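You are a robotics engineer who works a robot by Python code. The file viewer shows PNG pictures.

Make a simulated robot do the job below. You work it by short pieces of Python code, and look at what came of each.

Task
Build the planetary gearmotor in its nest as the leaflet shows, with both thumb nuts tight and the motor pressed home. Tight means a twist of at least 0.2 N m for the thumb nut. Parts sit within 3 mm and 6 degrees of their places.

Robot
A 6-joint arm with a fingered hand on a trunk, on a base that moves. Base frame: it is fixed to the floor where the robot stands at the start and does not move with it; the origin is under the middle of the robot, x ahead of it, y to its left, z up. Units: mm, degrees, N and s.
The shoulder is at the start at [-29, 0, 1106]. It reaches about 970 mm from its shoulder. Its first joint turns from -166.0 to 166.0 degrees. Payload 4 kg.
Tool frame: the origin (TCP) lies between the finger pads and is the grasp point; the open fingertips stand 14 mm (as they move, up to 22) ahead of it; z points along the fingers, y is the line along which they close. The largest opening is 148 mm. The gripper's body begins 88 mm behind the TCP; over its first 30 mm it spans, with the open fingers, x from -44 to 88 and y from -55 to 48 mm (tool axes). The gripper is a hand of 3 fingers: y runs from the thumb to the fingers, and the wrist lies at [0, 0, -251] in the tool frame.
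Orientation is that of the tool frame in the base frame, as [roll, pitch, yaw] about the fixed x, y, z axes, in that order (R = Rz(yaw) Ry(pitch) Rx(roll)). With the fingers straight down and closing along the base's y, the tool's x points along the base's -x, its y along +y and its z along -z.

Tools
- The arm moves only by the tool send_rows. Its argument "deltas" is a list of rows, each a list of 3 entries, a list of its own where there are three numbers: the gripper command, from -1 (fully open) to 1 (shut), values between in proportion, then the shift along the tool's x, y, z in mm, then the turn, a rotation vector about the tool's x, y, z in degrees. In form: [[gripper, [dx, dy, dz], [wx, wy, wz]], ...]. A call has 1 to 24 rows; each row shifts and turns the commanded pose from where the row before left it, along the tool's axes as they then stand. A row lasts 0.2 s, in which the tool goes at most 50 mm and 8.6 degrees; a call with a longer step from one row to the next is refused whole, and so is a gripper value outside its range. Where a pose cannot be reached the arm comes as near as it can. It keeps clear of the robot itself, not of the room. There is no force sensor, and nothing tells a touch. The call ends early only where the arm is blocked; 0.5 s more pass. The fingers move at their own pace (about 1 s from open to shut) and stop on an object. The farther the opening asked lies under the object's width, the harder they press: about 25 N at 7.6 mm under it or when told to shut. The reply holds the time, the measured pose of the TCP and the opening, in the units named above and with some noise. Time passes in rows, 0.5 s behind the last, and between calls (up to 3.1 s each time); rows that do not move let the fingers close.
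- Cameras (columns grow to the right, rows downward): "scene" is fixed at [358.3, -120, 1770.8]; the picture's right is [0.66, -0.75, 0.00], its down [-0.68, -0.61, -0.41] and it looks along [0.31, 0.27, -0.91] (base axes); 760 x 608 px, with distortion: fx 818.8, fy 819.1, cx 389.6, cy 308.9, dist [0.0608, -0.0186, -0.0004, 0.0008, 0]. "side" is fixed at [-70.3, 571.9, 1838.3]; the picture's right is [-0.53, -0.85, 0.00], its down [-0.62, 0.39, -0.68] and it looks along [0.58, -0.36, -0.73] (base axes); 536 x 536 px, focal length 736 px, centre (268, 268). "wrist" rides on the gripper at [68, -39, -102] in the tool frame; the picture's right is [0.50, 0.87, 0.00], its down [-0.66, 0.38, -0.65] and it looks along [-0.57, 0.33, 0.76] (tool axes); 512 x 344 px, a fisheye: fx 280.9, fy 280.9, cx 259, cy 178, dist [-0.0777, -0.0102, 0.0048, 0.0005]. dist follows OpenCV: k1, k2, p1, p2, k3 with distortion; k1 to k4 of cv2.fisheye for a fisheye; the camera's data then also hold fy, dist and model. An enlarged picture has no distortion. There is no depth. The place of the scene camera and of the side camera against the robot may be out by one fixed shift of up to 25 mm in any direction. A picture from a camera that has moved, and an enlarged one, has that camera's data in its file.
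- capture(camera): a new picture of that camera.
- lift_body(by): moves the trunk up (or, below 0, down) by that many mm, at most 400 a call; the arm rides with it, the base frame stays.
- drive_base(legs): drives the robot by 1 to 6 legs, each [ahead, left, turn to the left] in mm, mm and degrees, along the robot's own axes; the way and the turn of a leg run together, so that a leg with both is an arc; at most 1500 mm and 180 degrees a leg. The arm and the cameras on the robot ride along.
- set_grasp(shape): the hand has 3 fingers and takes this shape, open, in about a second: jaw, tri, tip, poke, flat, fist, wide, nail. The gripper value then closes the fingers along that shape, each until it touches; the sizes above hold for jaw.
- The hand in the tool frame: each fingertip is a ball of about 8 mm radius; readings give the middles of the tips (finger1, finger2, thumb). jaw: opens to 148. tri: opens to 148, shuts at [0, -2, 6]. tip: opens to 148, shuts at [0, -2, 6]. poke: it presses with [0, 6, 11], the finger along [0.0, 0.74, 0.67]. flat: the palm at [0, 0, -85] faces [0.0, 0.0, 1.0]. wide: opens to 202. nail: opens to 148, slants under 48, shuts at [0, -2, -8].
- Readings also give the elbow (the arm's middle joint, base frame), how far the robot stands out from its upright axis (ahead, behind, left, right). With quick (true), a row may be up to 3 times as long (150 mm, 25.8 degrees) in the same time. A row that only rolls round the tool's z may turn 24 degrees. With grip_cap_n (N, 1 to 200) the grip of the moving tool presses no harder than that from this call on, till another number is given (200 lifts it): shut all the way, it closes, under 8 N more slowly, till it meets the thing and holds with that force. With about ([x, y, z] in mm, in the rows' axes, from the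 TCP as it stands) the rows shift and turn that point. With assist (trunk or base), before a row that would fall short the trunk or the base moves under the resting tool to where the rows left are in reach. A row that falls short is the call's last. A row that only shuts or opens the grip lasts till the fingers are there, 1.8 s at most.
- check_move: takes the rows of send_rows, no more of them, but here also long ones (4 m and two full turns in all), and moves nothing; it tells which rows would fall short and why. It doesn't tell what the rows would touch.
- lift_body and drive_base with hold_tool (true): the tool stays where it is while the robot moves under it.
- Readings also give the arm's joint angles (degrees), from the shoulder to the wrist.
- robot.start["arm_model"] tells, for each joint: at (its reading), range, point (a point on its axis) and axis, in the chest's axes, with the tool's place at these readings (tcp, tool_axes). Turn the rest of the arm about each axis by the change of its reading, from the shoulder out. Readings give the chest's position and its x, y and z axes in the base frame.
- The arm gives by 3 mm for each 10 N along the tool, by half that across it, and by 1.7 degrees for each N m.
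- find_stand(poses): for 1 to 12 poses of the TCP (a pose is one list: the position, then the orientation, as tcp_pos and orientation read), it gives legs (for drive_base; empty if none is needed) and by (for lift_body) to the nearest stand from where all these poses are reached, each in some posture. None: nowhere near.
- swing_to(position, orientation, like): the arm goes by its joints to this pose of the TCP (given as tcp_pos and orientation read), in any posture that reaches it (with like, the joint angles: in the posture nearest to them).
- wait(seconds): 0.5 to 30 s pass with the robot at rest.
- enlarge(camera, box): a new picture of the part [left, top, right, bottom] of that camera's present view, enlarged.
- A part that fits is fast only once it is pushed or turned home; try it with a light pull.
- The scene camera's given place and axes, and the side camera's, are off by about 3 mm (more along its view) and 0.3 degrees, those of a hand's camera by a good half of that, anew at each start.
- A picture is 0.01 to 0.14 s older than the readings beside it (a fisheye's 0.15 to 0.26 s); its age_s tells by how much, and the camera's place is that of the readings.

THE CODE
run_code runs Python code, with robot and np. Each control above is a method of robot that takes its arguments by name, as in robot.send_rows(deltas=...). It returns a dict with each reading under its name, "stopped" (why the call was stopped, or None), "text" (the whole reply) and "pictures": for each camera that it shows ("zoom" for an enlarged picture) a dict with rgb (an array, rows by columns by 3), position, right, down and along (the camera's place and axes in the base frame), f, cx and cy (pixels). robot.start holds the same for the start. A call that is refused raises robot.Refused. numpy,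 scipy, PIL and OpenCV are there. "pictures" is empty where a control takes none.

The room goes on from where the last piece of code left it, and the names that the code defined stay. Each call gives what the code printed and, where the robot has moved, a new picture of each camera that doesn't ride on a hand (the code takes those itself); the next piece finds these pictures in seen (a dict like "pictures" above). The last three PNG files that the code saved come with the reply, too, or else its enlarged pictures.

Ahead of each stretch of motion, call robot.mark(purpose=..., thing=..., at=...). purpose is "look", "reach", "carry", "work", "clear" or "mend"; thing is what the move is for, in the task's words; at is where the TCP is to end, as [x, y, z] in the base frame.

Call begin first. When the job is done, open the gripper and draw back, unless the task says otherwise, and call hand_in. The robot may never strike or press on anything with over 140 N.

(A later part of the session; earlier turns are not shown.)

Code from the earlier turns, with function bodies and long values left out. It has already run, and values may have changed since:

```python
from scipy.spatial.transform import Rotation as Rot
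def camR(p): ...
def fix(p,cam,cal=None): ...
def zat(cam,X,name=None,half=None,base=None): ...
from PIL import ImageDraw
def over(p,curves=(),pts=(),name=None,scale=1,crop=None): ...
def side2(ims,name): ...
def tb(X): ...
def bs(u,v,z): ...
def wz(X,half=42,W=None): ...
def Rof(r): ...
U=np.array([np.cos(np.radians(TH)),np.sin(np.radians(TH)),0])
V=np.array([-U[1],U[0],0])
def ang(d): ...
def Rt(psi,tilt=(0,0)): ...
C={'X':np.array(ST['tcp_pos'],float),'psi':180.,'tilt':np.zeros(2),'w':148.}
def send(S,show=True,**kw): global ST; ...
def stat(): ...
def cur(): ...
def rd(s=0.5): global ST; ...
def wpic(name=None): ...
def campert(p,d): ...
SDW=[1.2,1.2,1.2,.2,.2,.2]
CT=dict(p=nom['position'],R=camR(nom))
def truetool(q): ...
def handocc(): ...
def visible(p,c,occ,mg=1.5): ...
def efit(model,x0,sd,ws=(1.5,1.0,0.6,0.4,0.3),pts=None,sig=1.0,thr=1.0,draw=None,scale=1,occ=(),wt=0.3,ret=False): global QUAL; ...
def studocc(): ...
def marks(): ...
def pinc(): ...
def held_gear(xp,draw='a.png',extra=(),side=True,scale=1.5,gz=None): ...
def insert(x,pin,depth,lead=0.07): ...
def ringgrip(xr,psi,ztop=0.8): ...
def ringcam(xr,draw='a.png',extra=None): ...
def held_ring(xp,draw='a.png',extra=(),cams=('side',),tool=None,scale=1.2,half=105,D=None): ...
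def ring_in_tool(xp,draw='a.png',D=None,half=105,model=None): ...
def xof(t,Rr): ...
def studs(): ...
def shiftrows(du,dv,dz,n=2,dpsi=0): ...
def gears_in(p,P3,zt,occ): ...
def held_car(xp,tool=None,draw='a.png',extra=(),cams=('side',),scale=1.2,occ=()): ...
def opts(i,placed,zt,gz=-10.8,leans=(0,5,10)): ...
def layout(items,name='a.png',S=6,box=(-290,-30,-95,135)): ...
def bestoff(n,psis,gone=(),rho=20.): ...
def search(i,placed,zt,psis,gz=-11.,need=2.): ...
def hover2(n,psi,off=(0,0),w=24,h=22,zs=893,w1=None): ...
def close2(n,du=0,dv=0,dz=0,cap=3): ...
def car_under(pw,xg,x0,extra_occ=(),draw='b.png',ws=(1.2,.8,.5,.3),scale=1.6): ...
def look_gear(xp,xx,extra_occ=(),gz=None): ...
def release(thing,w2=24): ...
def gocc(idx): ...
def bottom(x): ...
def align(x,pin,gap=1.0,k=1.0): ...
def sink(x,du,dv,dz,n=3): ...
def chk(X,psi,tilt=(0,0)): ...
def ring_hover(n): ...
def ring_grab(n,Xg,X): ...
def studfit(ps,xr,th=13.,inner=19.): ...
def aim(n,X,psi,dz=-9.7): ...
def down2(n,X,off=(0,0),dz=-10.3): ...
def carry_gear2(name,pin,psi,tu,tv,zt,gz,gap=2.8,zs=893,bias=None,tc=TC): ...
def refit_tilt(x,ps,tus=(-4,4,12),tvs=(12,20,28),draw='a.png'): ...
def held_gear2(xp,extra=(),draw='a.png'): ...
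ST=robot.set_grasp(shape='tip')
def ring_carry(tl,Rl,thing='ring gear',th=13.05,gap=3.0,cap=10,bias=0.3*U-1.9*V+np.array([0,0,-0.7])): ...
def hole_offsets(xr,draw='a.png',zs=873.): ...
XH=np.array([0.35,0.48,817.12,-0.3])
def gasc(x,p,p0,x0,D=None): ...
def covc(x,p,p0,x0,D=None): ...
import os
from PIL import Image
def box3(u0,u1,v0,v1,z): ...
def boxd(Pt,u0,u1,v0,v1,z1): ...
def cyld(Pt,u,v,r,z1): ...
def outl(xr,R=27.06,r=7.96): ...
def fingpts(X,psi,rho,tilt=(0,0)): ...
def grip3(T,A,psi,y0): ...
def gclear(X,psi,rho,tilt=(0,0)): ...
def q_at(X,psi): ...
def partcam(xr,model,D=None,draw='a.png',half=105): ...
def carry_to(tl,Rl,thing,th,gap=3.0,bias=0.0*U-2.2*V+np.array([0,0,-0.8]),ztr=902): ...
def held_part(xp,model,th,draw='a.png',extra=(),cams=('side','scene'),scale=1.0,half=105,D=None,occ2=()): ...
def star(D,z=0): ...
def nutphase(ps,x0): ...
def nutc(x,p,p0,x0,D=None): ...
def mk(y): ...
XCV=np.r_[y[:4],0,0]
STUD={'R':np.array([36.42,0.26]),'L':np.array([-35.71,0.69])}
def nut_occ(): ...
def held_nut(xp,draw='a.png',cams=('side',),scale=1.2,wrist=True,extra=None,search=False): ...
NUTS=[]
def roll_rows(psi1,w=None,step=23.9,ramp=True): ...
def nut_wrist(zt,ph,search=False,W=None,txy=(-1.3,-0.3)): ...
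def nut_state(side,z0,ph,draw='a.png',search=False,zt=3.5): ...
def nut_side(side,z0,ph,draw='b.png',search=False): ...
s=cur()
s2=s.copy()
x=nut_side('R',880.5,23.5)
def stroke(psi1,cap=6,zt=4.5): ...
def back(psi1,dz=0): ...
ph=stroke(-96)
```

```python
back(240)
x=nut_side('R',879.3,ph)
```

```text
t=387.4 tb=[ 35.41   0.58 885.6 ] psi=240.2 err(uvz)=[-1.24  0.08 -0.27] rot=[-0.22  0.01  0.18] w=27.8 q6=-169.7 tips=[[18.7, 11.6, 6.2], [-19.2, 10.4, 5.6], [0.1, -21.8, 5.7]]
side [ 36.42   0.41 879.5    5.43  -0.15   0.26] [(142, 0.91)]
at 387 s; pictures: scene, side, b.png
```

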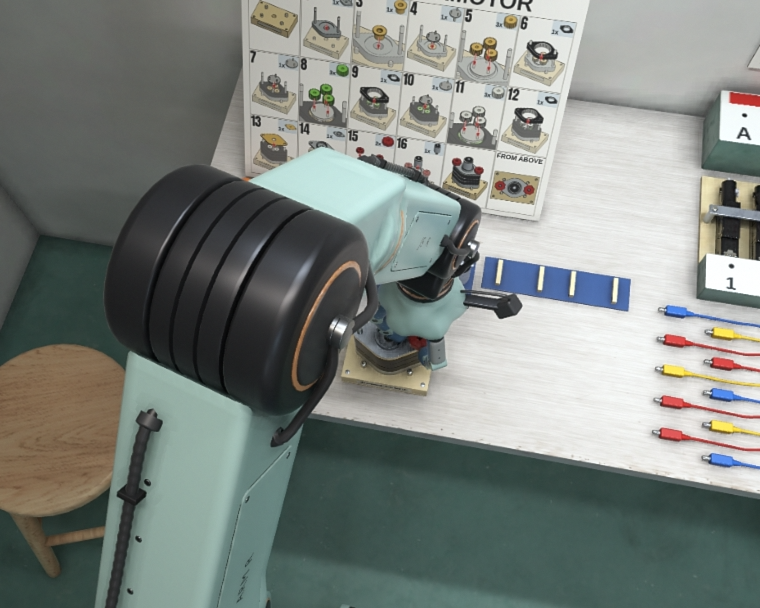

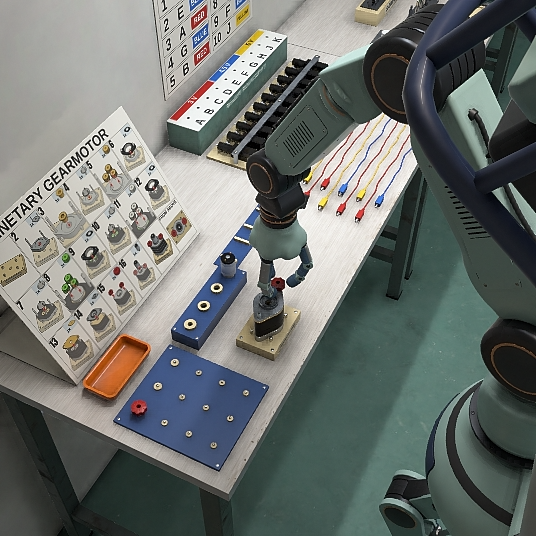

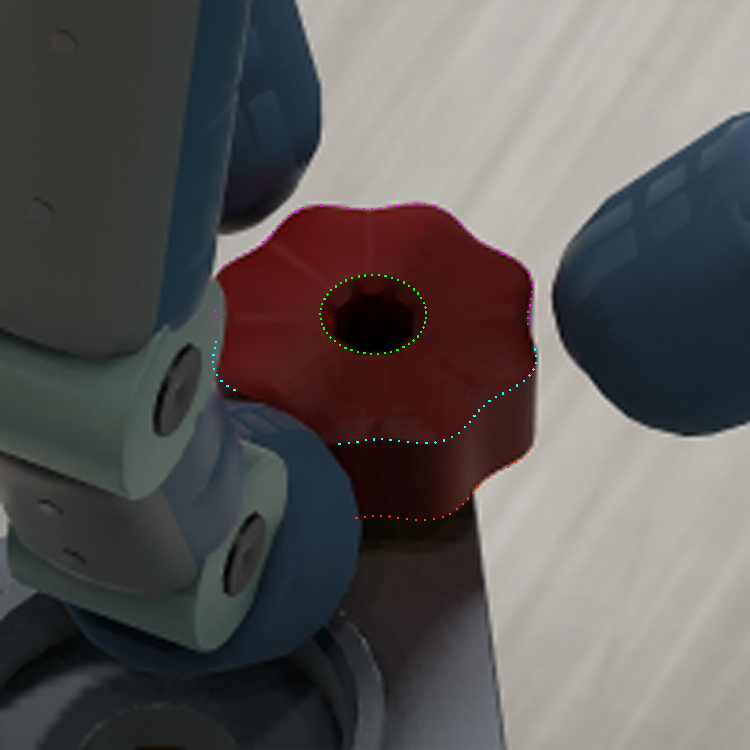

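```python
ph=stroke(-96,zt=5.2)
```

```text
gripped: w 20.8 in tool [-1.66 -0.11  5.83] phase 35.8 0.91
t=392.5 tb=[ 36.45   0.18 887.1 ] psi=-96.1 err(uvz)=[-0.2  -0.32  1.23] rot=[ 0.22  0.18 -0.12] w=22.0 q6=165.9 tips=[[15.9, 10.3, 5.3], [-16.5, 9.1, 6.3], [0.3, -18.5, 5.6]]
turned 336: w 22.0 in tool [-1.88  0.04  5.92] phase 36.8 0.91 yaw 30.8
at 393 s; pictures: scene, side, a.png
```

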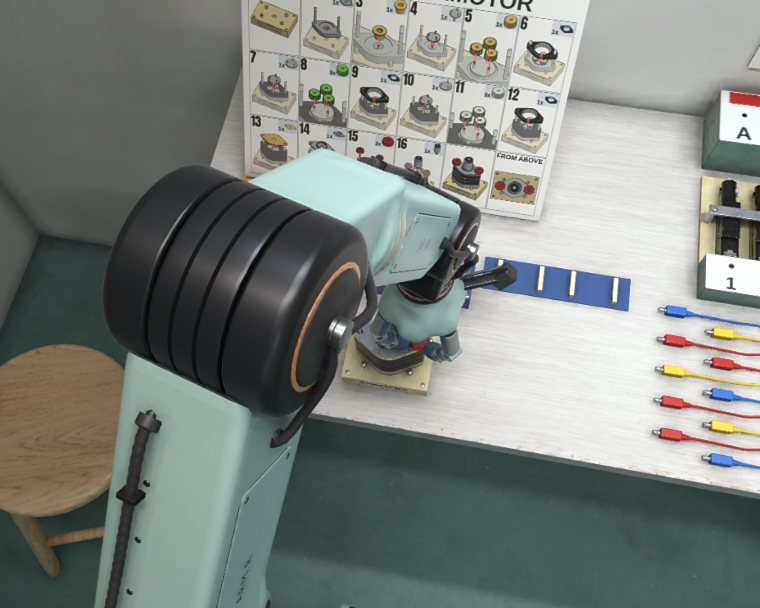

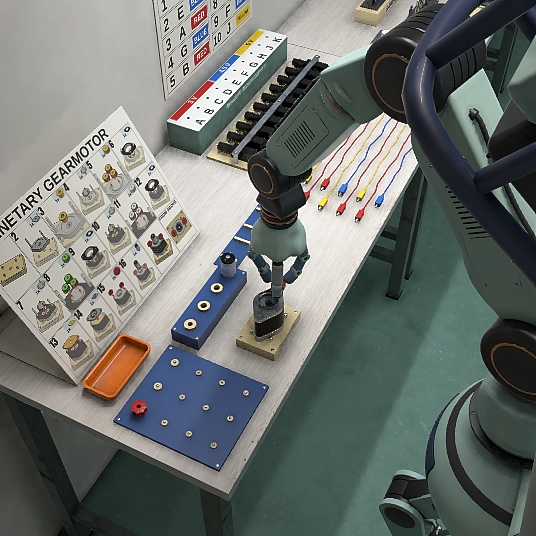

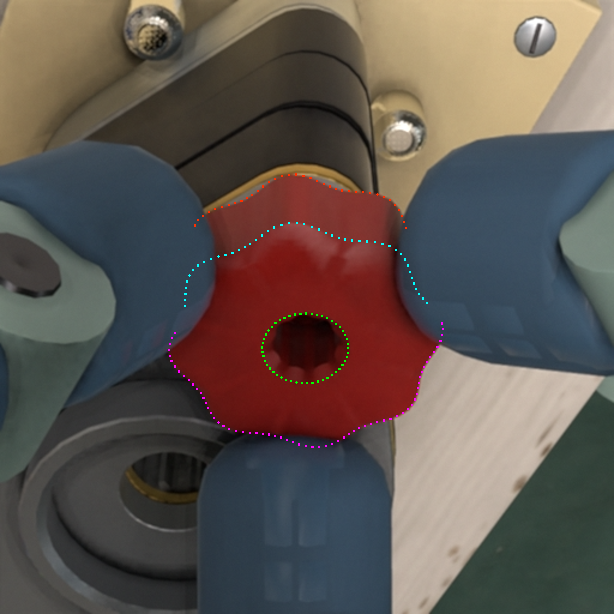

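```python
back(240)
x=nut_side('R',878.6,ph)
W,P0,pn,xw,tl,q=nut_wrist(6.5,ph); print(tl,q)
```

```text
t=397.8 tb=[ 34.22   0.36 886.1 ] psi=240.0 err(uvz)=[-2.43 -0.14  0.23] rot=[ 0.   -0.   -0.02] w=27.7 q6=-169.8 tips=[[19.0, 10.5, 5.1], [-18.8, 10.5, 5.7], [-0.3, -23.3, 6.8]]
side [ 36.42  -0.37 878.69  30.78  -0.17   0.26] [(141, 0.96)]
[-0.33  0.3   6.67] 0.94
at 398 s; pictures: scene, side, b.png
```

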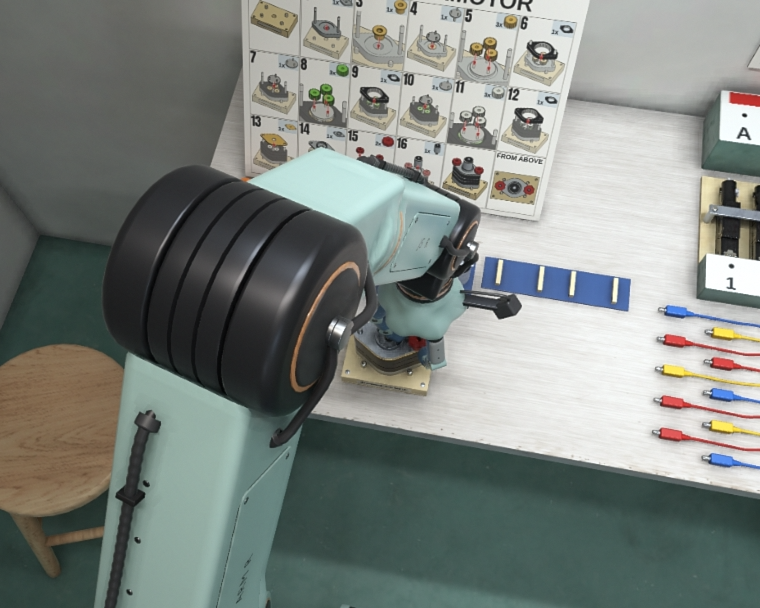

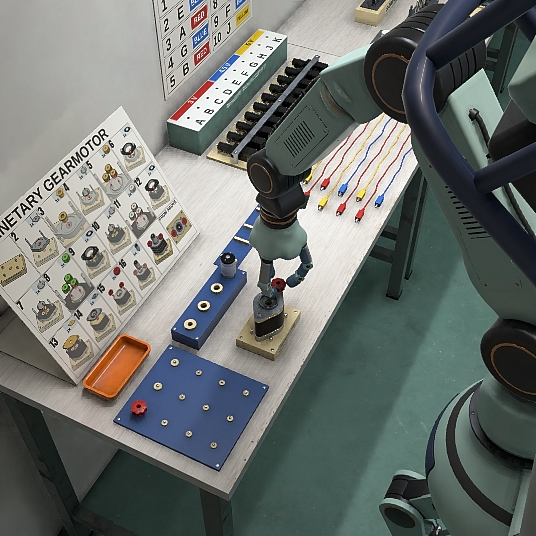

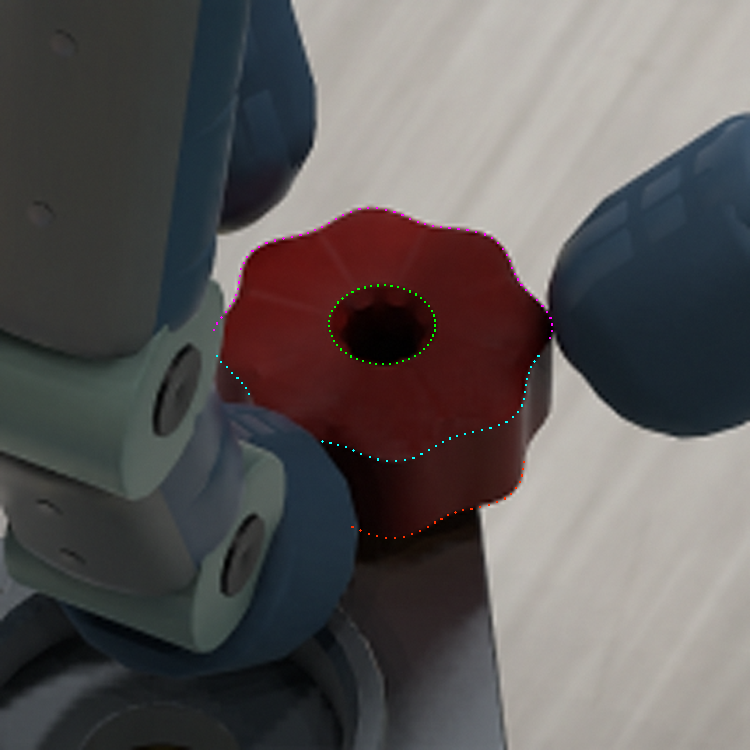

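```python
def lag():
    er=np.degrees(Rot.from_matrix(Rof(ST)@Rt(C['psi'],C['tilt']).T).as_rotvec()); return er[2]
def nphase(zt,a=None):
    W,P0,pn,xw,tl,q=nut_wrist(zt,0 if a is None else (a+C['psi'])%45,True); Rw=camR(P0).T@CT['R']
    a=(xw[3]-ang(Rw[:,1]))%45; over(pn,nutc(xw,pn,pn,xw),scale=1.2,name='a.png')
    print('psi %.0f w %.1f'%(C['psi'],ST['width']),'in tool',tl,'phase %.1f'%a,'q',q,'yaw %.1f'%(xw[3]%45),'lag %.2f'%lag(),'psi+q6 %.1f'%(C['psi']+ST['joint angles'][-1])); return a,tl
def seat(step=70,cap=8,zt=6.5,end=-96,close=True):
    if close:
        s=cur(); s[6]=0; send([s],grip_cap_n=cap,show=False)
    a0,tl=nphase(zt)
    while C['psi']>end+1:
        send(roll_rows(max(end,C['psi']-step),ramp=False),show=False); a,tl=nphase(tl[2],a0); d=(a-a0+22.5)%45-22.5; a0=a
        if abs(d)>4.5: print('seated: slip',d%45); return True
    return False
s=cur(); s[:3]+=0.3*U-0.5*V+[0,0,-0.3]; send([s],show=False)
print(seat())
```

```text
psi 240 w 22.5 in tool [-1.54 -0.4   6.29] phase 16.1 q 0.91 yaw 30.8 lag -0.32 psi+q6 70.3
psi 170 w 22.5 in tool [-1.24 -0.82  6.26] phase 18.1 q 0.92 yaw 7.9 lag -0.12 psi+q6 70.4
psi 100 w 22.5 in tool [-1.5  -0.7   6.48] phase 17.9 q 0.94 yaw 27.7 lag -0.12 psi+q6 70.4
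psi 30 w 21.6 in tool [-1.61 -0.7   6.74] phase 18.1 q 0.91 yaw 3.0 lag -0.22 psi+q6 70.5
psi -40 w 22.6 in tool [-1.38 -0.95  6.92] phase 19.9 q 0.89 yaw 24.9 lag -0.02 psi+q6 70.3
psi -96 w 22.0 in tool [-1.14 -0.29  7.64] phase 34.8 q 0.89 yaw 28.8 lag -0.02 psi+q6 70.3
seated: slip 14.876241653616532
True
at 405 s; pictures: scene, side, a.png
```

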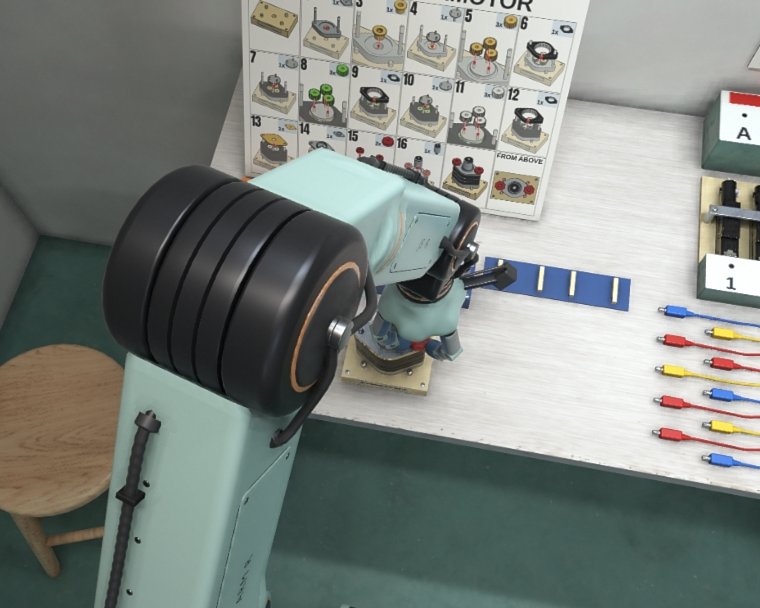

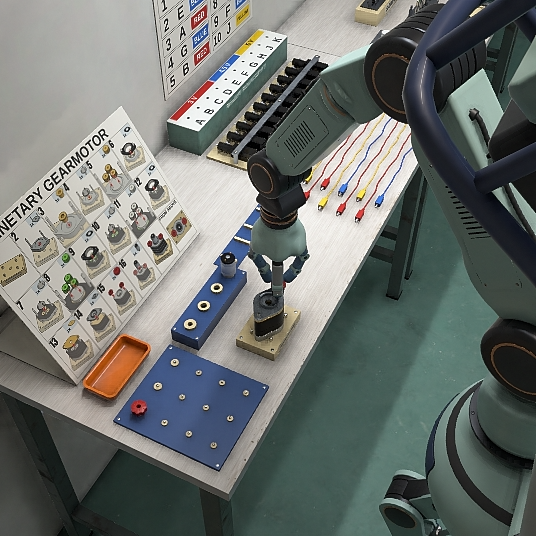

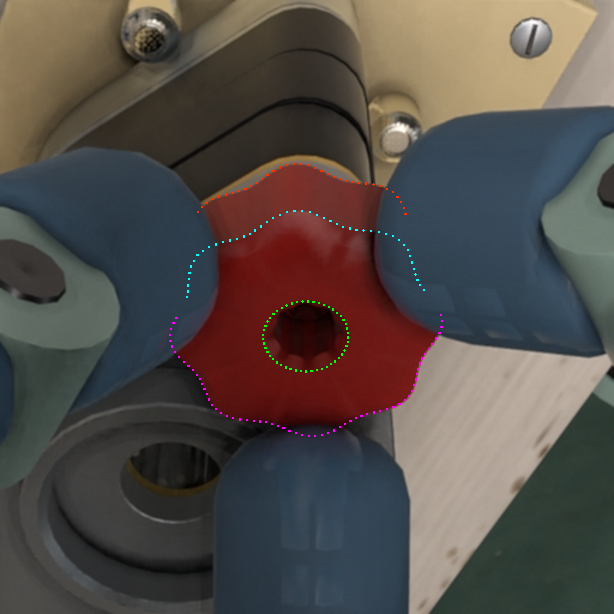

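```python
stat()
s=cur(); s[6]=29; send([s],show=False)
rows=roll_rows(-41,ramp=False); t=rows[-1].copy(); rows+=[t+np.r_[0,0,-d,0,0,0,0] for d in(1.8,3.4)]
send(rows,show=False); rd(0.5)
a,tl=nphase(4.0)
x=nut_side('R',877.8,28.8)
```

```text
t=404.7 tb=[ 34.73  -0.53 885.6 ] psi=-96.0 err(uvz)=[-2.21 -0.53  0.03] rot=[ 0.1  -0.01 -0.02] w=22.0 q6=166.3 tips=[[17.9, 7.3, 5.8], [-14.1, 8.6, 4.9], [-0.6, -18.2, 5.9]]
t=408.0 tb=[ 35.25  -0.26 883.  ] psi=-41.1 err(uvz)=[-1.7  -0.26  0.83] rot=[-0.27 -0.16 -0.12] w=27.8 q6=111.7 tips=[[18.7, 11.5, 6.7], [-19.2, 11.2, 5.6], [0.6, -22.2, 6.1]]
psi -41 w 27.8 in tool [-2.2   0.43  4.37] phase 21.9 q 0.97 yaw 25.8 lag -0.12 psi+q6 70.7
side [ 36.42  -0.5  878.07  25.73  -0.15   0.25] [(174, 0.98)]
at 408 s; pictures: scene, side, a.png, b.png
```

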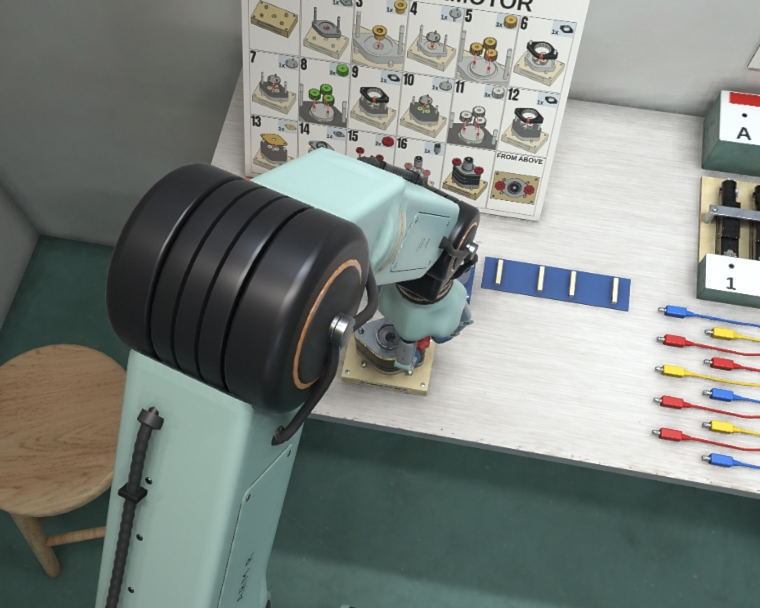

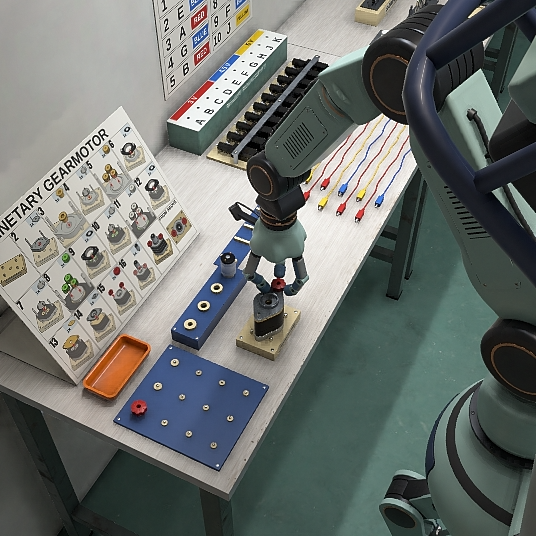

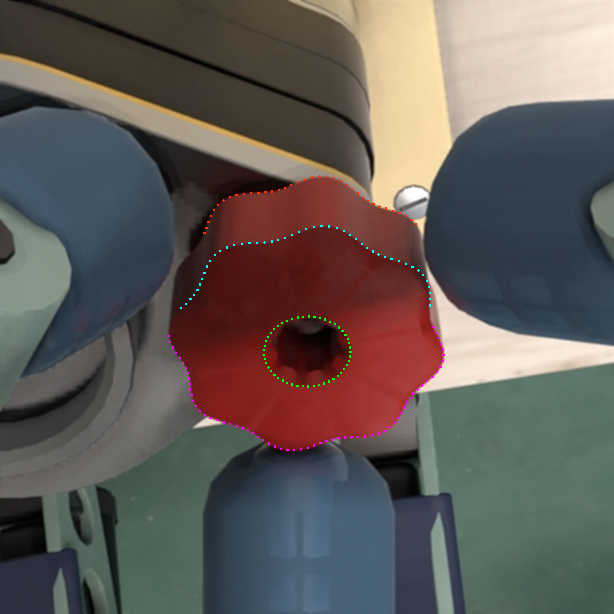

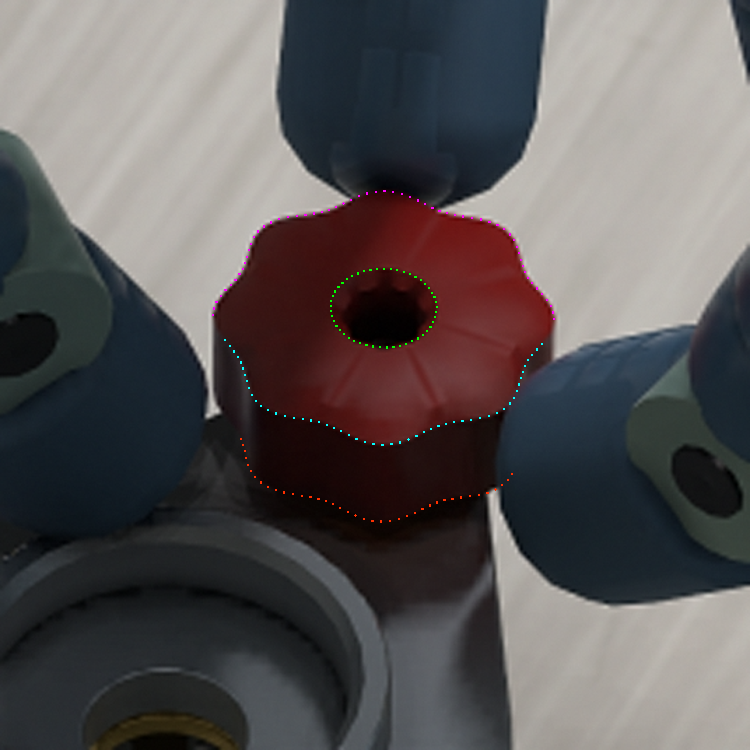

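```python
s=cur(); s[:3]+=-0.7*V+[0,0,-0.7]; s2=s.copy(); s2[6]=0
send([s,s2],grip_cap_n=18,show=False); a,tl=nphase(3.7)
for k in range(2):
    send(roll_rows(C['psi']-12,step=6.1,ramp=False),show=False); a,tl=nphase(tl[2]); print(ST['fingertips'])
```

```text
psi -41 w 21.8 in tool [-1.46 -0.23  2.59] phase 21.8 q 0.88 yaw 25.7 lag -0.12 psi+q6 70.6
psi -53 w 21.8 in tool [-1.16 -0.36  2.77] phase 29.4 q 0.84 yaw 21.4 lag -0.12 psi+q6 70.6
[[17.7, 8.2, 5.5], [-13.8, 9.7, 4.5], [0.2, -18.2, 4.7]]
psi -65 w 21.8 in tool [-1.6  -0.35  2.7 ] phase 27.2 q 0.85 yaw 7.0 lag -0.22 psi+q6 70.5
[[16.4, 9.2, 5.0], [-14.9, 9.1, 5.6], [0.2, -18.2, 4.7]]
at 412 s; pictures: scene, side, a.png
```

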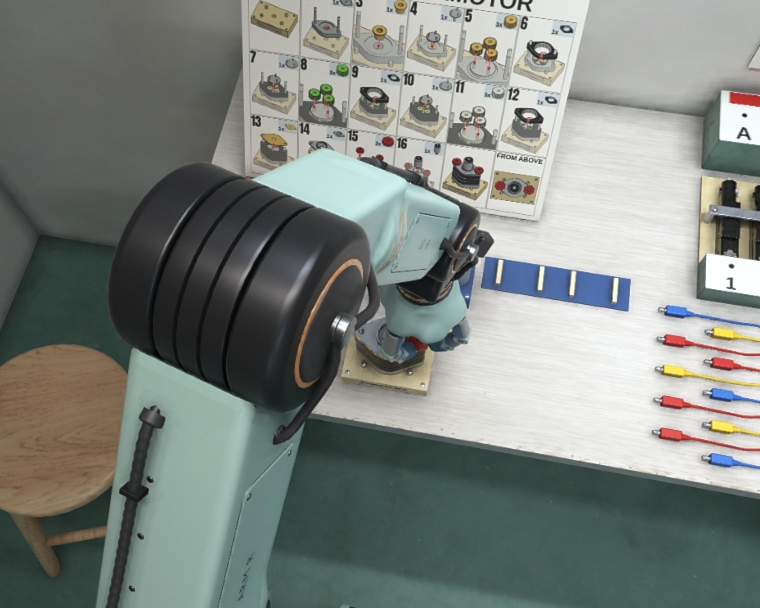

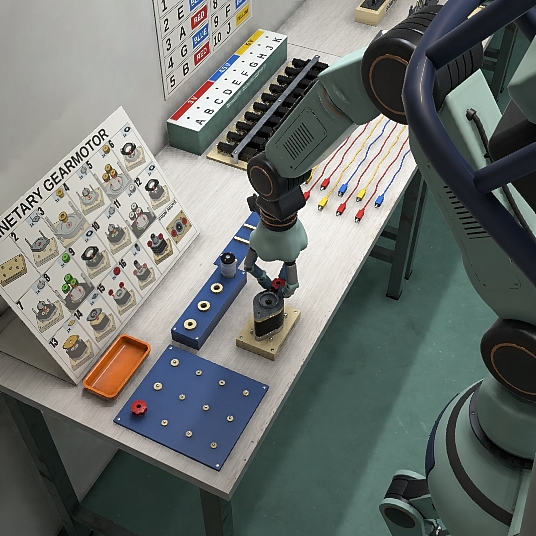

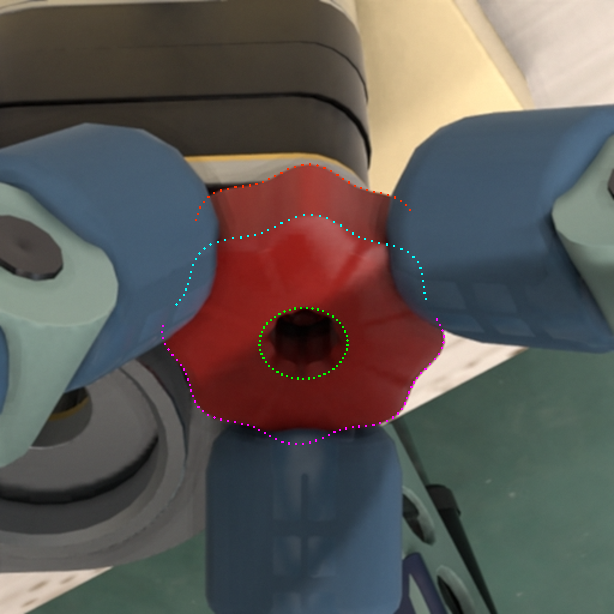

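```python
send(roll_rows(-82,step=6.1,ramp=False),show=False); rd(0.5); a,tl=nphase(tl[2]); print(ST['fingertips'])
p=fix(zat('side',bs(36,0,880),half=40),'side'); over(p,[],scale=1.6,name='b.png')
```

```text
t=413.2 tb=[ 35.71  -1.24 881.2 ] psi=-82.1 err(uvz)=[-1.24 -0.54 -0.27] rot=[-0.2  -0.03 -0.12] w=21.8 q6=152.3 tips=[[16.4, 9.2, 5.0], [-14.9, 9.1, 5.6], [0.2, -18.2, 4.7]]
psi -82 w 21.8 in tool [-1.55 -0.24  2.56] phase 26.3 q 0.83 yaw 34.1 lag -0.12 psi+q6 70.3
[[16.4, 9.2, 5.0], [-14.9, 9.1, 5.6], [0.2, -18.2, 4.7]]
at 413 s; pictures: scene, side, a.png, b.png
```

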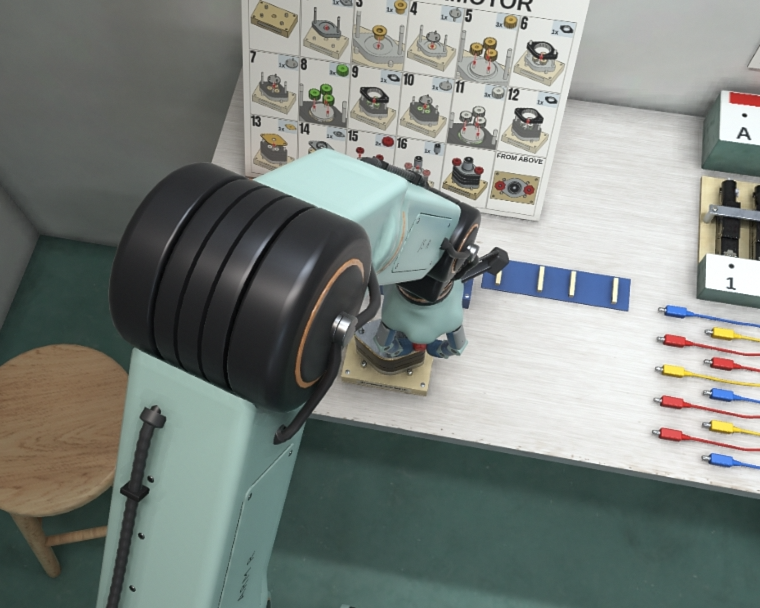

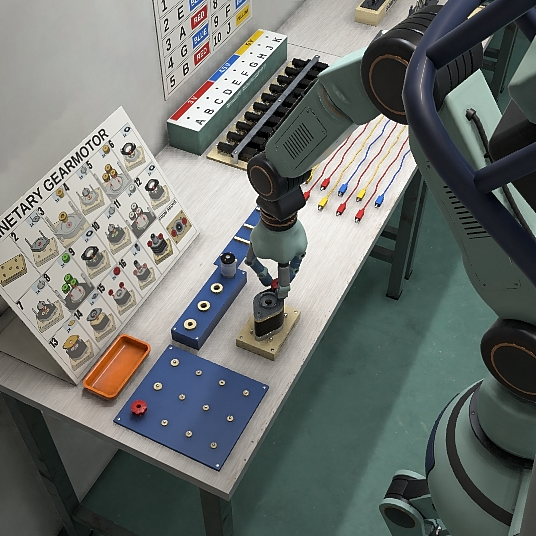

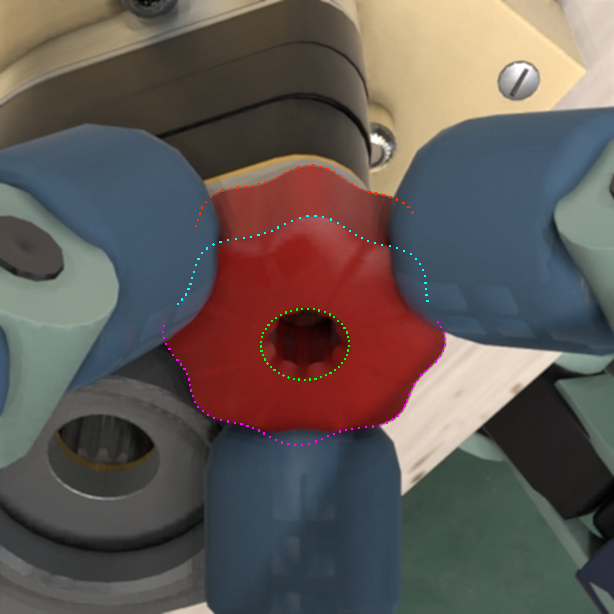

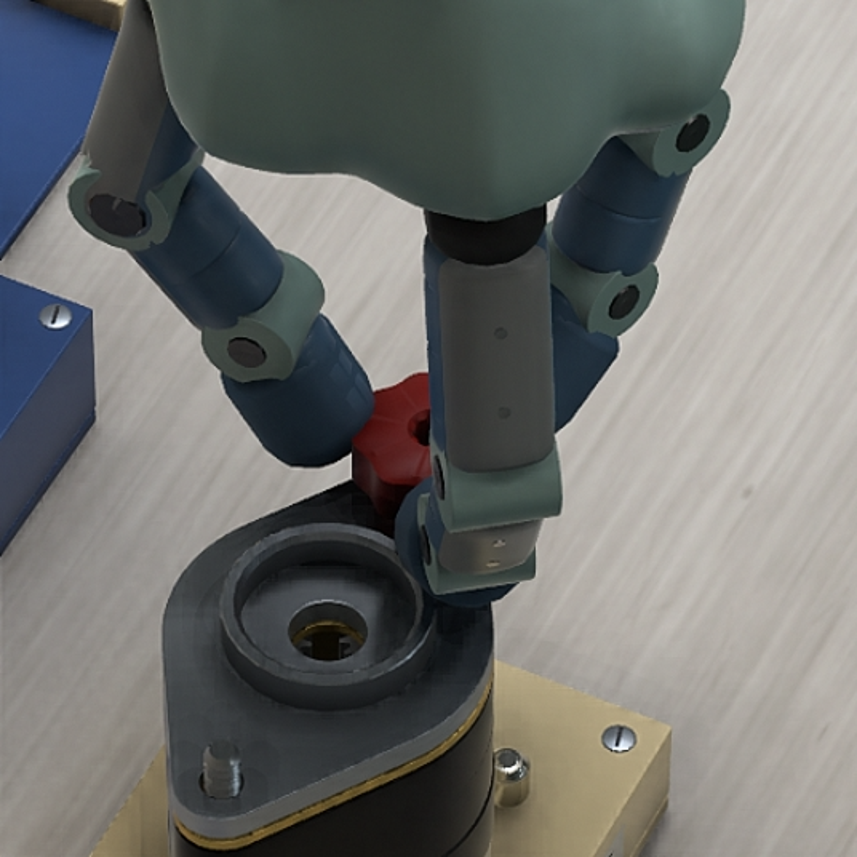

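```python
import glob,json
fs=sorted(glob.glob('pics/*'),key=os.path.getmtime); print(len(fs),fs[-40:])
print(ST['text'])
```

```text
3344 ['pics/1275_zoom.json', 'pics/995_side.png', 'pics/1359_wrist.png', 'pics/463_zoom.png', 'pics/952_side.json', 'pics/502_scene.png', 'pics/1700_zoom.json', 'pics/833_zoom.png', 'pics/1741_zoom.json', 'pics/1146_zoom.json', 'pics/1625_zoom.json', 'pics/1472_zoom.png', 'pics/1615_zoom.png', 'pics/1708_wrist.json', 'pics/1544_zoom.json', 'pics/733_scene.png', 'pics/542_side.png', 'pics/1659_zoom.json', 'pics/149_zoom.png', 'pics/1240_zoom.json', 'pics/1777_zoom.png', 'pics/1080_scene.png', 'pics/159_wrist.json', 'pics/331_zoom.png', 'pics/346_zoom.json', 'pics/640_zoom.png', 'pics/031_zoom.png', 'pics/510_side.png', 'pics/935_zoom.json', 'pics/443_side.json', 'pics/085_scene.json', 'pics/1792_side.png', 'pics/1396_zoom.png', 'pics/1556_scene.png', 'pics/1738_wrist.png', 'pics/793_scene.json', 'pics/1631_zoom.json', 'pics/564_zoom.json', 'pics/479_wrist.json', 'pics/1299_wrist.png']
time: 413.2
tcp_pos: [669.7, 98.4, 881.2]
orientation: [179.8, 0.0, -50.9]
width: 21.8
shape: tip
fingertips: [[16.4, 9.2, 5.0], [-14.9, 9.1, 5.6], [0.2, -18.2, 4.7]]
joint angles: [17.3, 23.6, 0.0, 116.2, 4.7, 32.3, 152.3]
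elbow: [458.4, 53.2, 1404.2]
trunk travel left (down, up): [-257.0, 60.0]
robot x, y, heading: [269.0, -4.6, 32.5]
stands out: [464.0, 289.0, 338.0, 260.0]
chest position: [219.0, -35.5, 1109.6]
chest axes: [[0.8345, 0.5305, -0.1487], [-0.5365, 0.8439, 0.0001], [0.1255, 0.0797, 0.9889]]
at 413 s; pictures: none, as the robot has not moved
```

```python
fs=sorted(glob.glob('pics/*.png'),key=lambda f:int(os.path.basename(f).split('_')[0]))
out=[]
for f in fs[-75:]:
    j=f[:-4]+'.json'; d=json.load(open(j)) if os.path.exists(j) else {}
    out.append((os.path.basename(f),np.round(d.get('position',[0,0,0])).tolist(),d.get('age_s'),round(d.get('f',0))))
for o in out: print(o)
print(d)
```

```text
('1757_zoom.png', [709.0, 32.0, 988.0], 0.179, 1560)
('1758_zoom.png', [709.0, 32.0, 988.0], 0.179, 1125)
('1759_zoom.png', [-70.0, 572.0, 1838.0], 0.031, 9867)
('1760_scene.png', [358.0, -120.0, 1771.0], 0.039, 819)
('1760_side.png', [-70.0, 572.0, 1838.0], 0.031, 736)
('1764_wrist.png', [738.0, 61.0, 988.0], 0.18, 281)
('1765_zoom.png', [738.0, 61.0, 988.0], 0.18, 749)
('1766_zoom.png', [738.0, 61.0, 988.0], 0.18, 1120)
('1767_zoom.png', [-70.0, 572.0, 1838.0], 0.031, 9867)
('1768_side.png', [-70.0, 572.0, 1838.0], 0.031, 736)
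('1768_scene.png', [358.0, -120.0, 1771.0], 0.04, 819)
('1769_wrist.png', [738.0, 61.0, 988.0], 0.18, 281)
('1770_zoom.png', [738.0, 61.0, 988.0], 0.18, 1120)
('1771_zoom.png', [738.0, 61.0, 988.0], 0.18, 626)
('1772_wrist.png', [738.0, 61.0, 988.0], 0.18, 281)
('1773_zoom.png', [738.0, 61.0, 988.0], 0.18, 1126)
('1774_zoom.png', [738.0, 61.0, 988.0], 0.18, 462)
('1777_zoom.png', [-70.0, 572.0, 1838.0], 0.019, 11781)
('1778_wrist.png', [710.0, 32.0, 989.0], 0.201, 281)
('1779_zoom.png', [710.0, 32.0, 989.0], 0.201, 1126)
('1780_zoom.png', [710.0, 32.0, 989.0], 0.201, 464)
('1781_side.png', [-70.0, 572.0, 1838.0], 0.019, 736)
('1781_scene.png', [358.0, -120.0, 1771.0], 0.028, 819)
('1783_wrist.png', [710.0, 32.0, 988.0], 0.205, 281)
('1784_zoom.png', [710.0, 32.0, 988.0], 0.205, 1126)
('1786_wrist.png', [734.0, 55.0, 987.0], 0.201, 281)
('1787_zoom.png', [734.0, 55.0, 987.0], 0.201, 1126)
('1788_side.png', [-70.0, 572.0, 1838.0], 0.019, 736)
('1788_scene.png', [358.0, -120.0, 1771.0], 0.028, 819)
('1791_zoom.png', [-70.0, 572.0, 1838.0], 0.035, 11781)
('1792_scene.png', [358.0, -120.0, 1771.0], 0.043, 819)
('1792_side.png', [-70.0, 572.0, 1838.0], 0.035, 736)
('1794_wrist.png', [711.0, 34.0, 989.0], 0.203, 281)
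('1795_zoom.png', [711.0, 34.0, 989.0], 0.203, 1124)
('1797_wrist.png', [734.0, 56.0, 989.0], 0.184, 281)
('1798_zoom.png', [734.0, 56.0, 989.0], 0.184, 1124)
('1799_side.png', [-70.0, 572.0, 1838.0], 0.036, 736)
('1799_scene.png', [358.0, -120.0, 1771.0], 0.045, 819)
('1802_zoom.png', [-70.0, 572.0, 1838.0], 0.038, 11781)
('1803_wrist.png', [710.0, 33.0, 988.0], 0.186, 281)
('1804_zoom.png', [710.0, 33.0, 988.0], 0.186, 1121)
('1805_scene.png', [358.0, -120.0, 1771.0], 0.013, 819)
('1805_side.png', [-70.0, 572.0, 1838.0], 0.038, 736)
('1808_wrist.png', [709.0, 33.0, 988.0], 0.207, 281)
('1809_zoom.png', [709.0, 33.0, 988.0], 0.207, 1121)
('1811_wrist.png', [621.0, 39.0, 987.0], 0.194, 281)
('1812_zoom.png', [621.0, 39.0, 987.0], 0.194, 1124)
('1814_wrist.png', [596.0, 125.0, 988.0], 0.198, 281)
('1815_zoom.png', [596.0, 125.0, 988.0], 0.198, 1124)
('1817_wrist.png', [668.0, 178.0, 988.0], 0.202, 281)
('1818_zoom.png', [668.0, 178.0, 988.0], 0.202, 1121)
('1820_wrist.png', [742.0, 128.0, 988.0], 0.206, 281)
('1821_zoom.png', [742.0, 128.0, 988.0], 0.206, 1121)
('1823_wrist.png', [732.0, 56.0, 989.0], 0.194, 281)
('1824_zoom.png', [732.0, 56.0, 989.0], 0.194, 1121)
('1825_scene.png', [358.0, -120.0, 1771.0], 0.02, 819)
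('1825_side.png', [-70.0, 572.0, 1838.0], 0.045, 736)
('1829_wrist.png', [743.0, 128.0, 986.0], 0.182, 281)
('1830_zoom.png', [743.0, 128.0, 986.0], 0.182, 1126)
('1831_zoom.png', [-70.0, 572.0, 1838.0], 0.034, 11781)
('1832_scene.png', [358.0, -120.0, 1771.0], 0.042, 819)
('1832_side.png', [-70.0, 572.0, 1838.0], 0.034, 736)
('1834_wrist.png', [742.0, 127.0, 985.0], 0.178, 281)
('1835_zoom.png', [742.0, 127.0, 985.0], 0.178, 1126)
('1837_wrist.png', [746.0, 111.0, 984.0], 0.198, 281)
('1838_zoom.png', [746.0, 111.0, 984.0], 0.198, 1128)
('1840_wrist.png', [747.0, 95.0, 984.0], 0.185, 281)
('1841_zoom.png', [747.0, 95.0, 984.0], 0.185, 1128)
('1842_scene.png', [358.0, -120.0, 1771.0], 0.045, 819)
('1842_side.png', [-70.0, 572.0, 1838.0], 0.036, 736)
('1845_wrist.png', [743.0, 73.0, 983.0], 0.193, 281)
('1846_zoom.png', [743.0, 73.0, 983.0], 0.193, 1128)
('1847_zoom.png', [-70.0, 572.0, 1838.0], 0.045, 4933)
('1848_scene.png', [358.0, -120.0, 1771.0], 0.02, 819)
('1848_side.png', [-70.0, 572.0, 1838.0], 0.045, 736)
{'position': [-70.3, 571.9, 1838.3], 'right': [-0.5313, -0.8472, 0.0], 'down': [-0.6191, 0.3882, -0.6826], 'along': [0.5783, -0.3626, -0.7308], 'f': 736.3, 'cx': 268.0, 'cy': 268.0, 'age_s': 0.045}
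at 413 s; pictures: none, as the robot has not moved
```

```python
import cv2
def loadp(n,kind):
    d=json.load(open(f'pics/{n}_{kind}.json')); d['rgb']=np.array(Image.open(f'pics/{n}_{kind}.png').convert('RGB')); return d
def common(w,z,N=420,f=760,ctr=(0.02,-0.05)):
    Rw=np.array([w['right'],w['down'],w['along']]); Rz=np.array([z['right'],z['down'],z['along']])
    j,i=np.meshgrid(np.arange(N),np.arange(N)); d=np.stack([(j-N/2)/f+ctr[0],(i-N/2)/f+ctr[1],np.ones_like(j,float)],-1)@Rw@Rz.T
    return cv2.remap(z['rgb'],(z['f']*d[...,0]/d[...,2]+z['cx']).astype('float32'),(z['f']*d[...,1]/d[...,2]+z['cy']).astype('float32'),cv2.INTER_CUBIC)
ims=[]
for n in (1808,1817,1820,1823,1834,1837,1840,1845):
    im=Image.fromarray(common(loadp(n,'wrist'),loadp(n+1,'zoom'))); d=ImageDraw.Draw(im); d.text((3,3),str(n),fill='yellow')
    for x in(135,270): d.line([x,330,x,420],fill='yellow')
    for y in(60,): d.line([0,y,420,y],fill='yellow')
    ims.append(im)
side2(ims[:4],'a.png'); side2(ims[4:],'b.png')
```

```text
at 413 s; pictures: a.png, b.png
```

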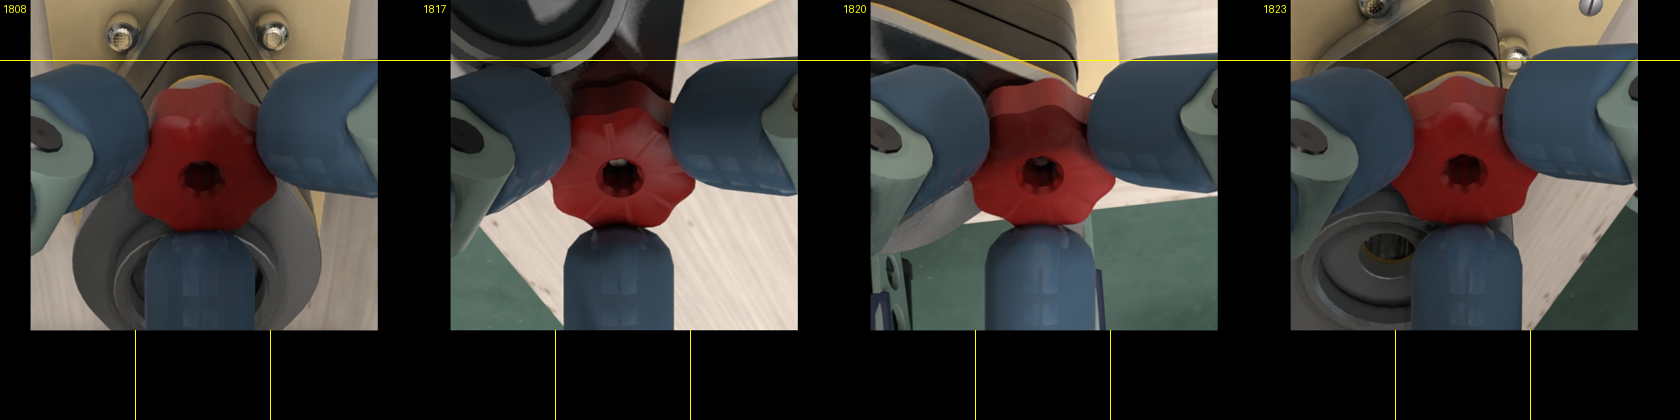

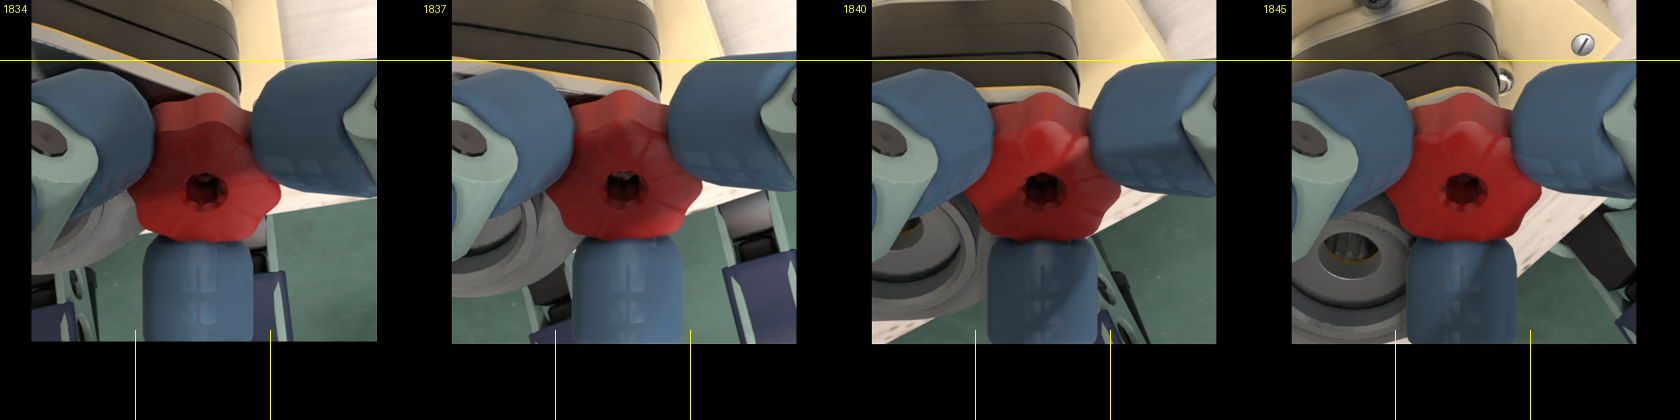

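```python
def flex():
    W=wpic(); z=wz(C['X']+Rt(C['psi'])@np.array([-14,8,0.]),42,W); im=common(W,z,N=420).astype(float); g=np.abs(np.diff(cv2.GaussianBlur(im,(0,0),1.0)[290:315].mean(0),axis=0)).sum(1)
    def pk(a,b):
        k=a+np.argmax(g[a:b]); return k+0.5+0.5*(g[k-1]-g[k+1])/(g[k-1]-2*g[k]+g[k+1])
    return round(pk(132,175),1),round(pk(240,285),1)
def ratchet(p0,p1,cap=18,steps=2):
    s=cur(); s[6]=29; send([s],show=False); send(roll_rows(p0,ramp=False),show=False)
    s=cur(); s[6]=0; send([s],grip_cap_n=cap,show=False); a,tl=nphase(3.); print('   flex',flex())
    for k in range(steps):
        send(roll_rows(p0+(p1-p0)*(k+1)/steps,step=7.1,ramp=False),show=False); a,tl=nphase(tl[2]); print('   flex',flex(),ST['fingertips'])
print(flex())
ratchet(-40,-82,steps=2)
```

```text
(np.float64(145.4), np.float64(256.1))
psi -40 w 20.4 in tool [-1.62  0.55  2.42] phase 29.6 q 0.82 yaw 34.3 lag -0.22 psi+q6 70.9
   flex (np.float64(145.6), np.float64(267.3))
psi -61 w 20.5 in tool [-0.92  0.34  2.51] phase 37.1 q 0.86 yaw 20.9 lag -0.32 psi+q6 70.5
   flex (np.float64(155.2), np.float64(265.6)) [[16.7, 7.7, 5.9], [-14.1, 9.9, 4.1], [-0.2, -17.5, 6.7]]
psi -82 w 20.4 in tool [-1.29  0.2   2.45] phase 35.1 q 0.87 yaw 42.9 lag -0.02 psi+q6 70.0
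   flex (np.float64(144.9), np.float64(259.9)) [[16.1, 9.2, 6.6], [-15.6, 10.2, 5.9], [-0.2, -17.5, 6.7]]
at 419 s; pictures: scene, side, a.png
```

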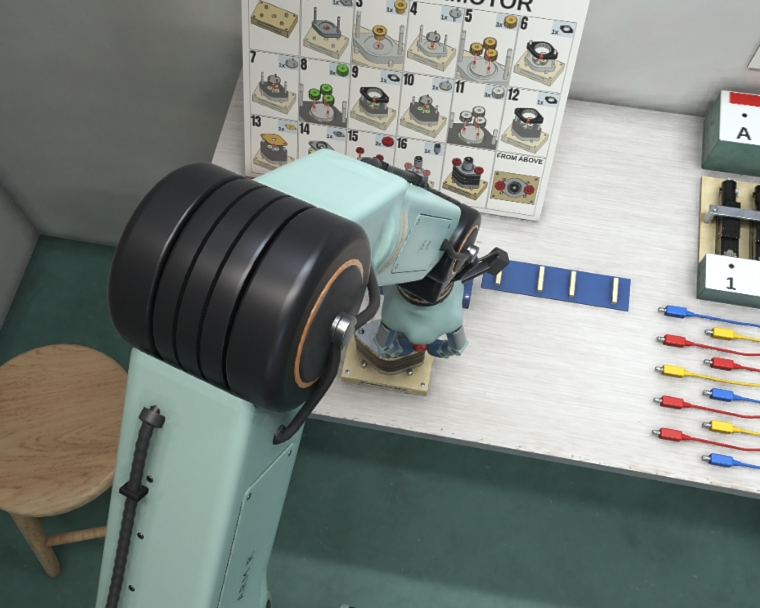

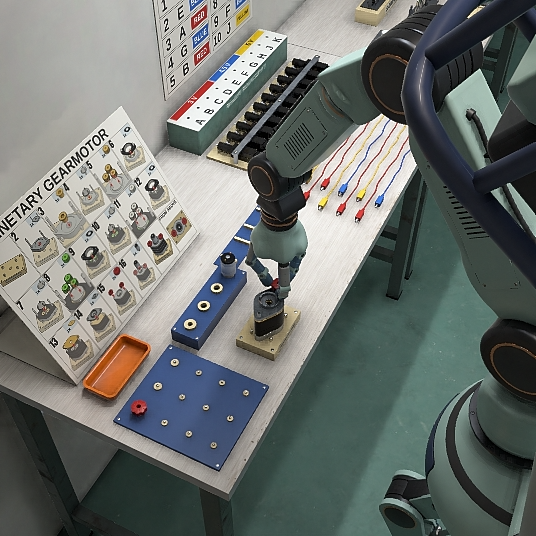

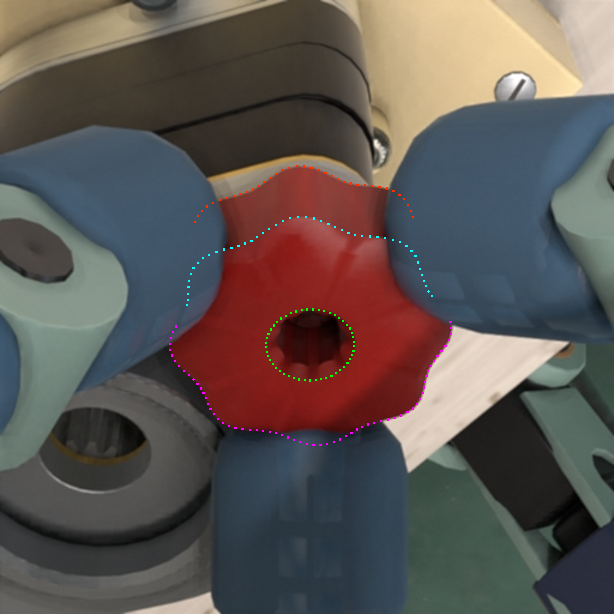

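```python
ratchet(-39,-83,steps=2); rd(0.5); a,tl=nphase(2.5); print(flex())
```

```text
psi -39 w 20.3 in tool [-1.83 -0.08  3.24] phase 35.5 q 0.88 yaw 41.2 lag -0.32 psi+q6 70.5
   flex (np.float64(147.6), np.float64(259.6))
psi -61 w 20.2 in tool [-1.48  0.07  3.3 ] phase 0.9 q 0.84 yaw 30.1 lag 0.28 psi+q6 69.8
   flex (np.float64(155.4), np.float64(265.4)) [[16.6, 6.7, 6.2], [-13.6, 10.6, 5.6], [0.2, -18.0, 6.8]]
psi -83 w 19.8 in tool [-2.7  -0.03  2.91] phase 8.1 q 0.87 yaw 15.2 lag 0.18 psi+q6 69.5
   flex (np.float64(136.4), np.float64(245.6)) [[15.7, 5.7, 5.2], [-13.8, 12.2, 5.0], [0.2, -18.0, 6.8]]
t=427.0 tb=[ 37.63   0.4  882.4 ] psi=-82.9 err(uvz)=[0.69 1.1  0.93] rot=[0.07 0.21 0.08] w=20.1 q6=152.5 tips=[[13.4, 10.9, 4.9], [-17.6, 8.2, 6.0], [0.2, -18.0, 6.8]]
psi -83 w 20.1 in tool [-3.61 -0.32  3.41] phase 5.2 q 0.49 yaw 12.4 lag 0.08 psi+q6 69.5
(np.float64(134.3), np.float64(243.3))
at 427 s; pictures: scene, side, a.png
```

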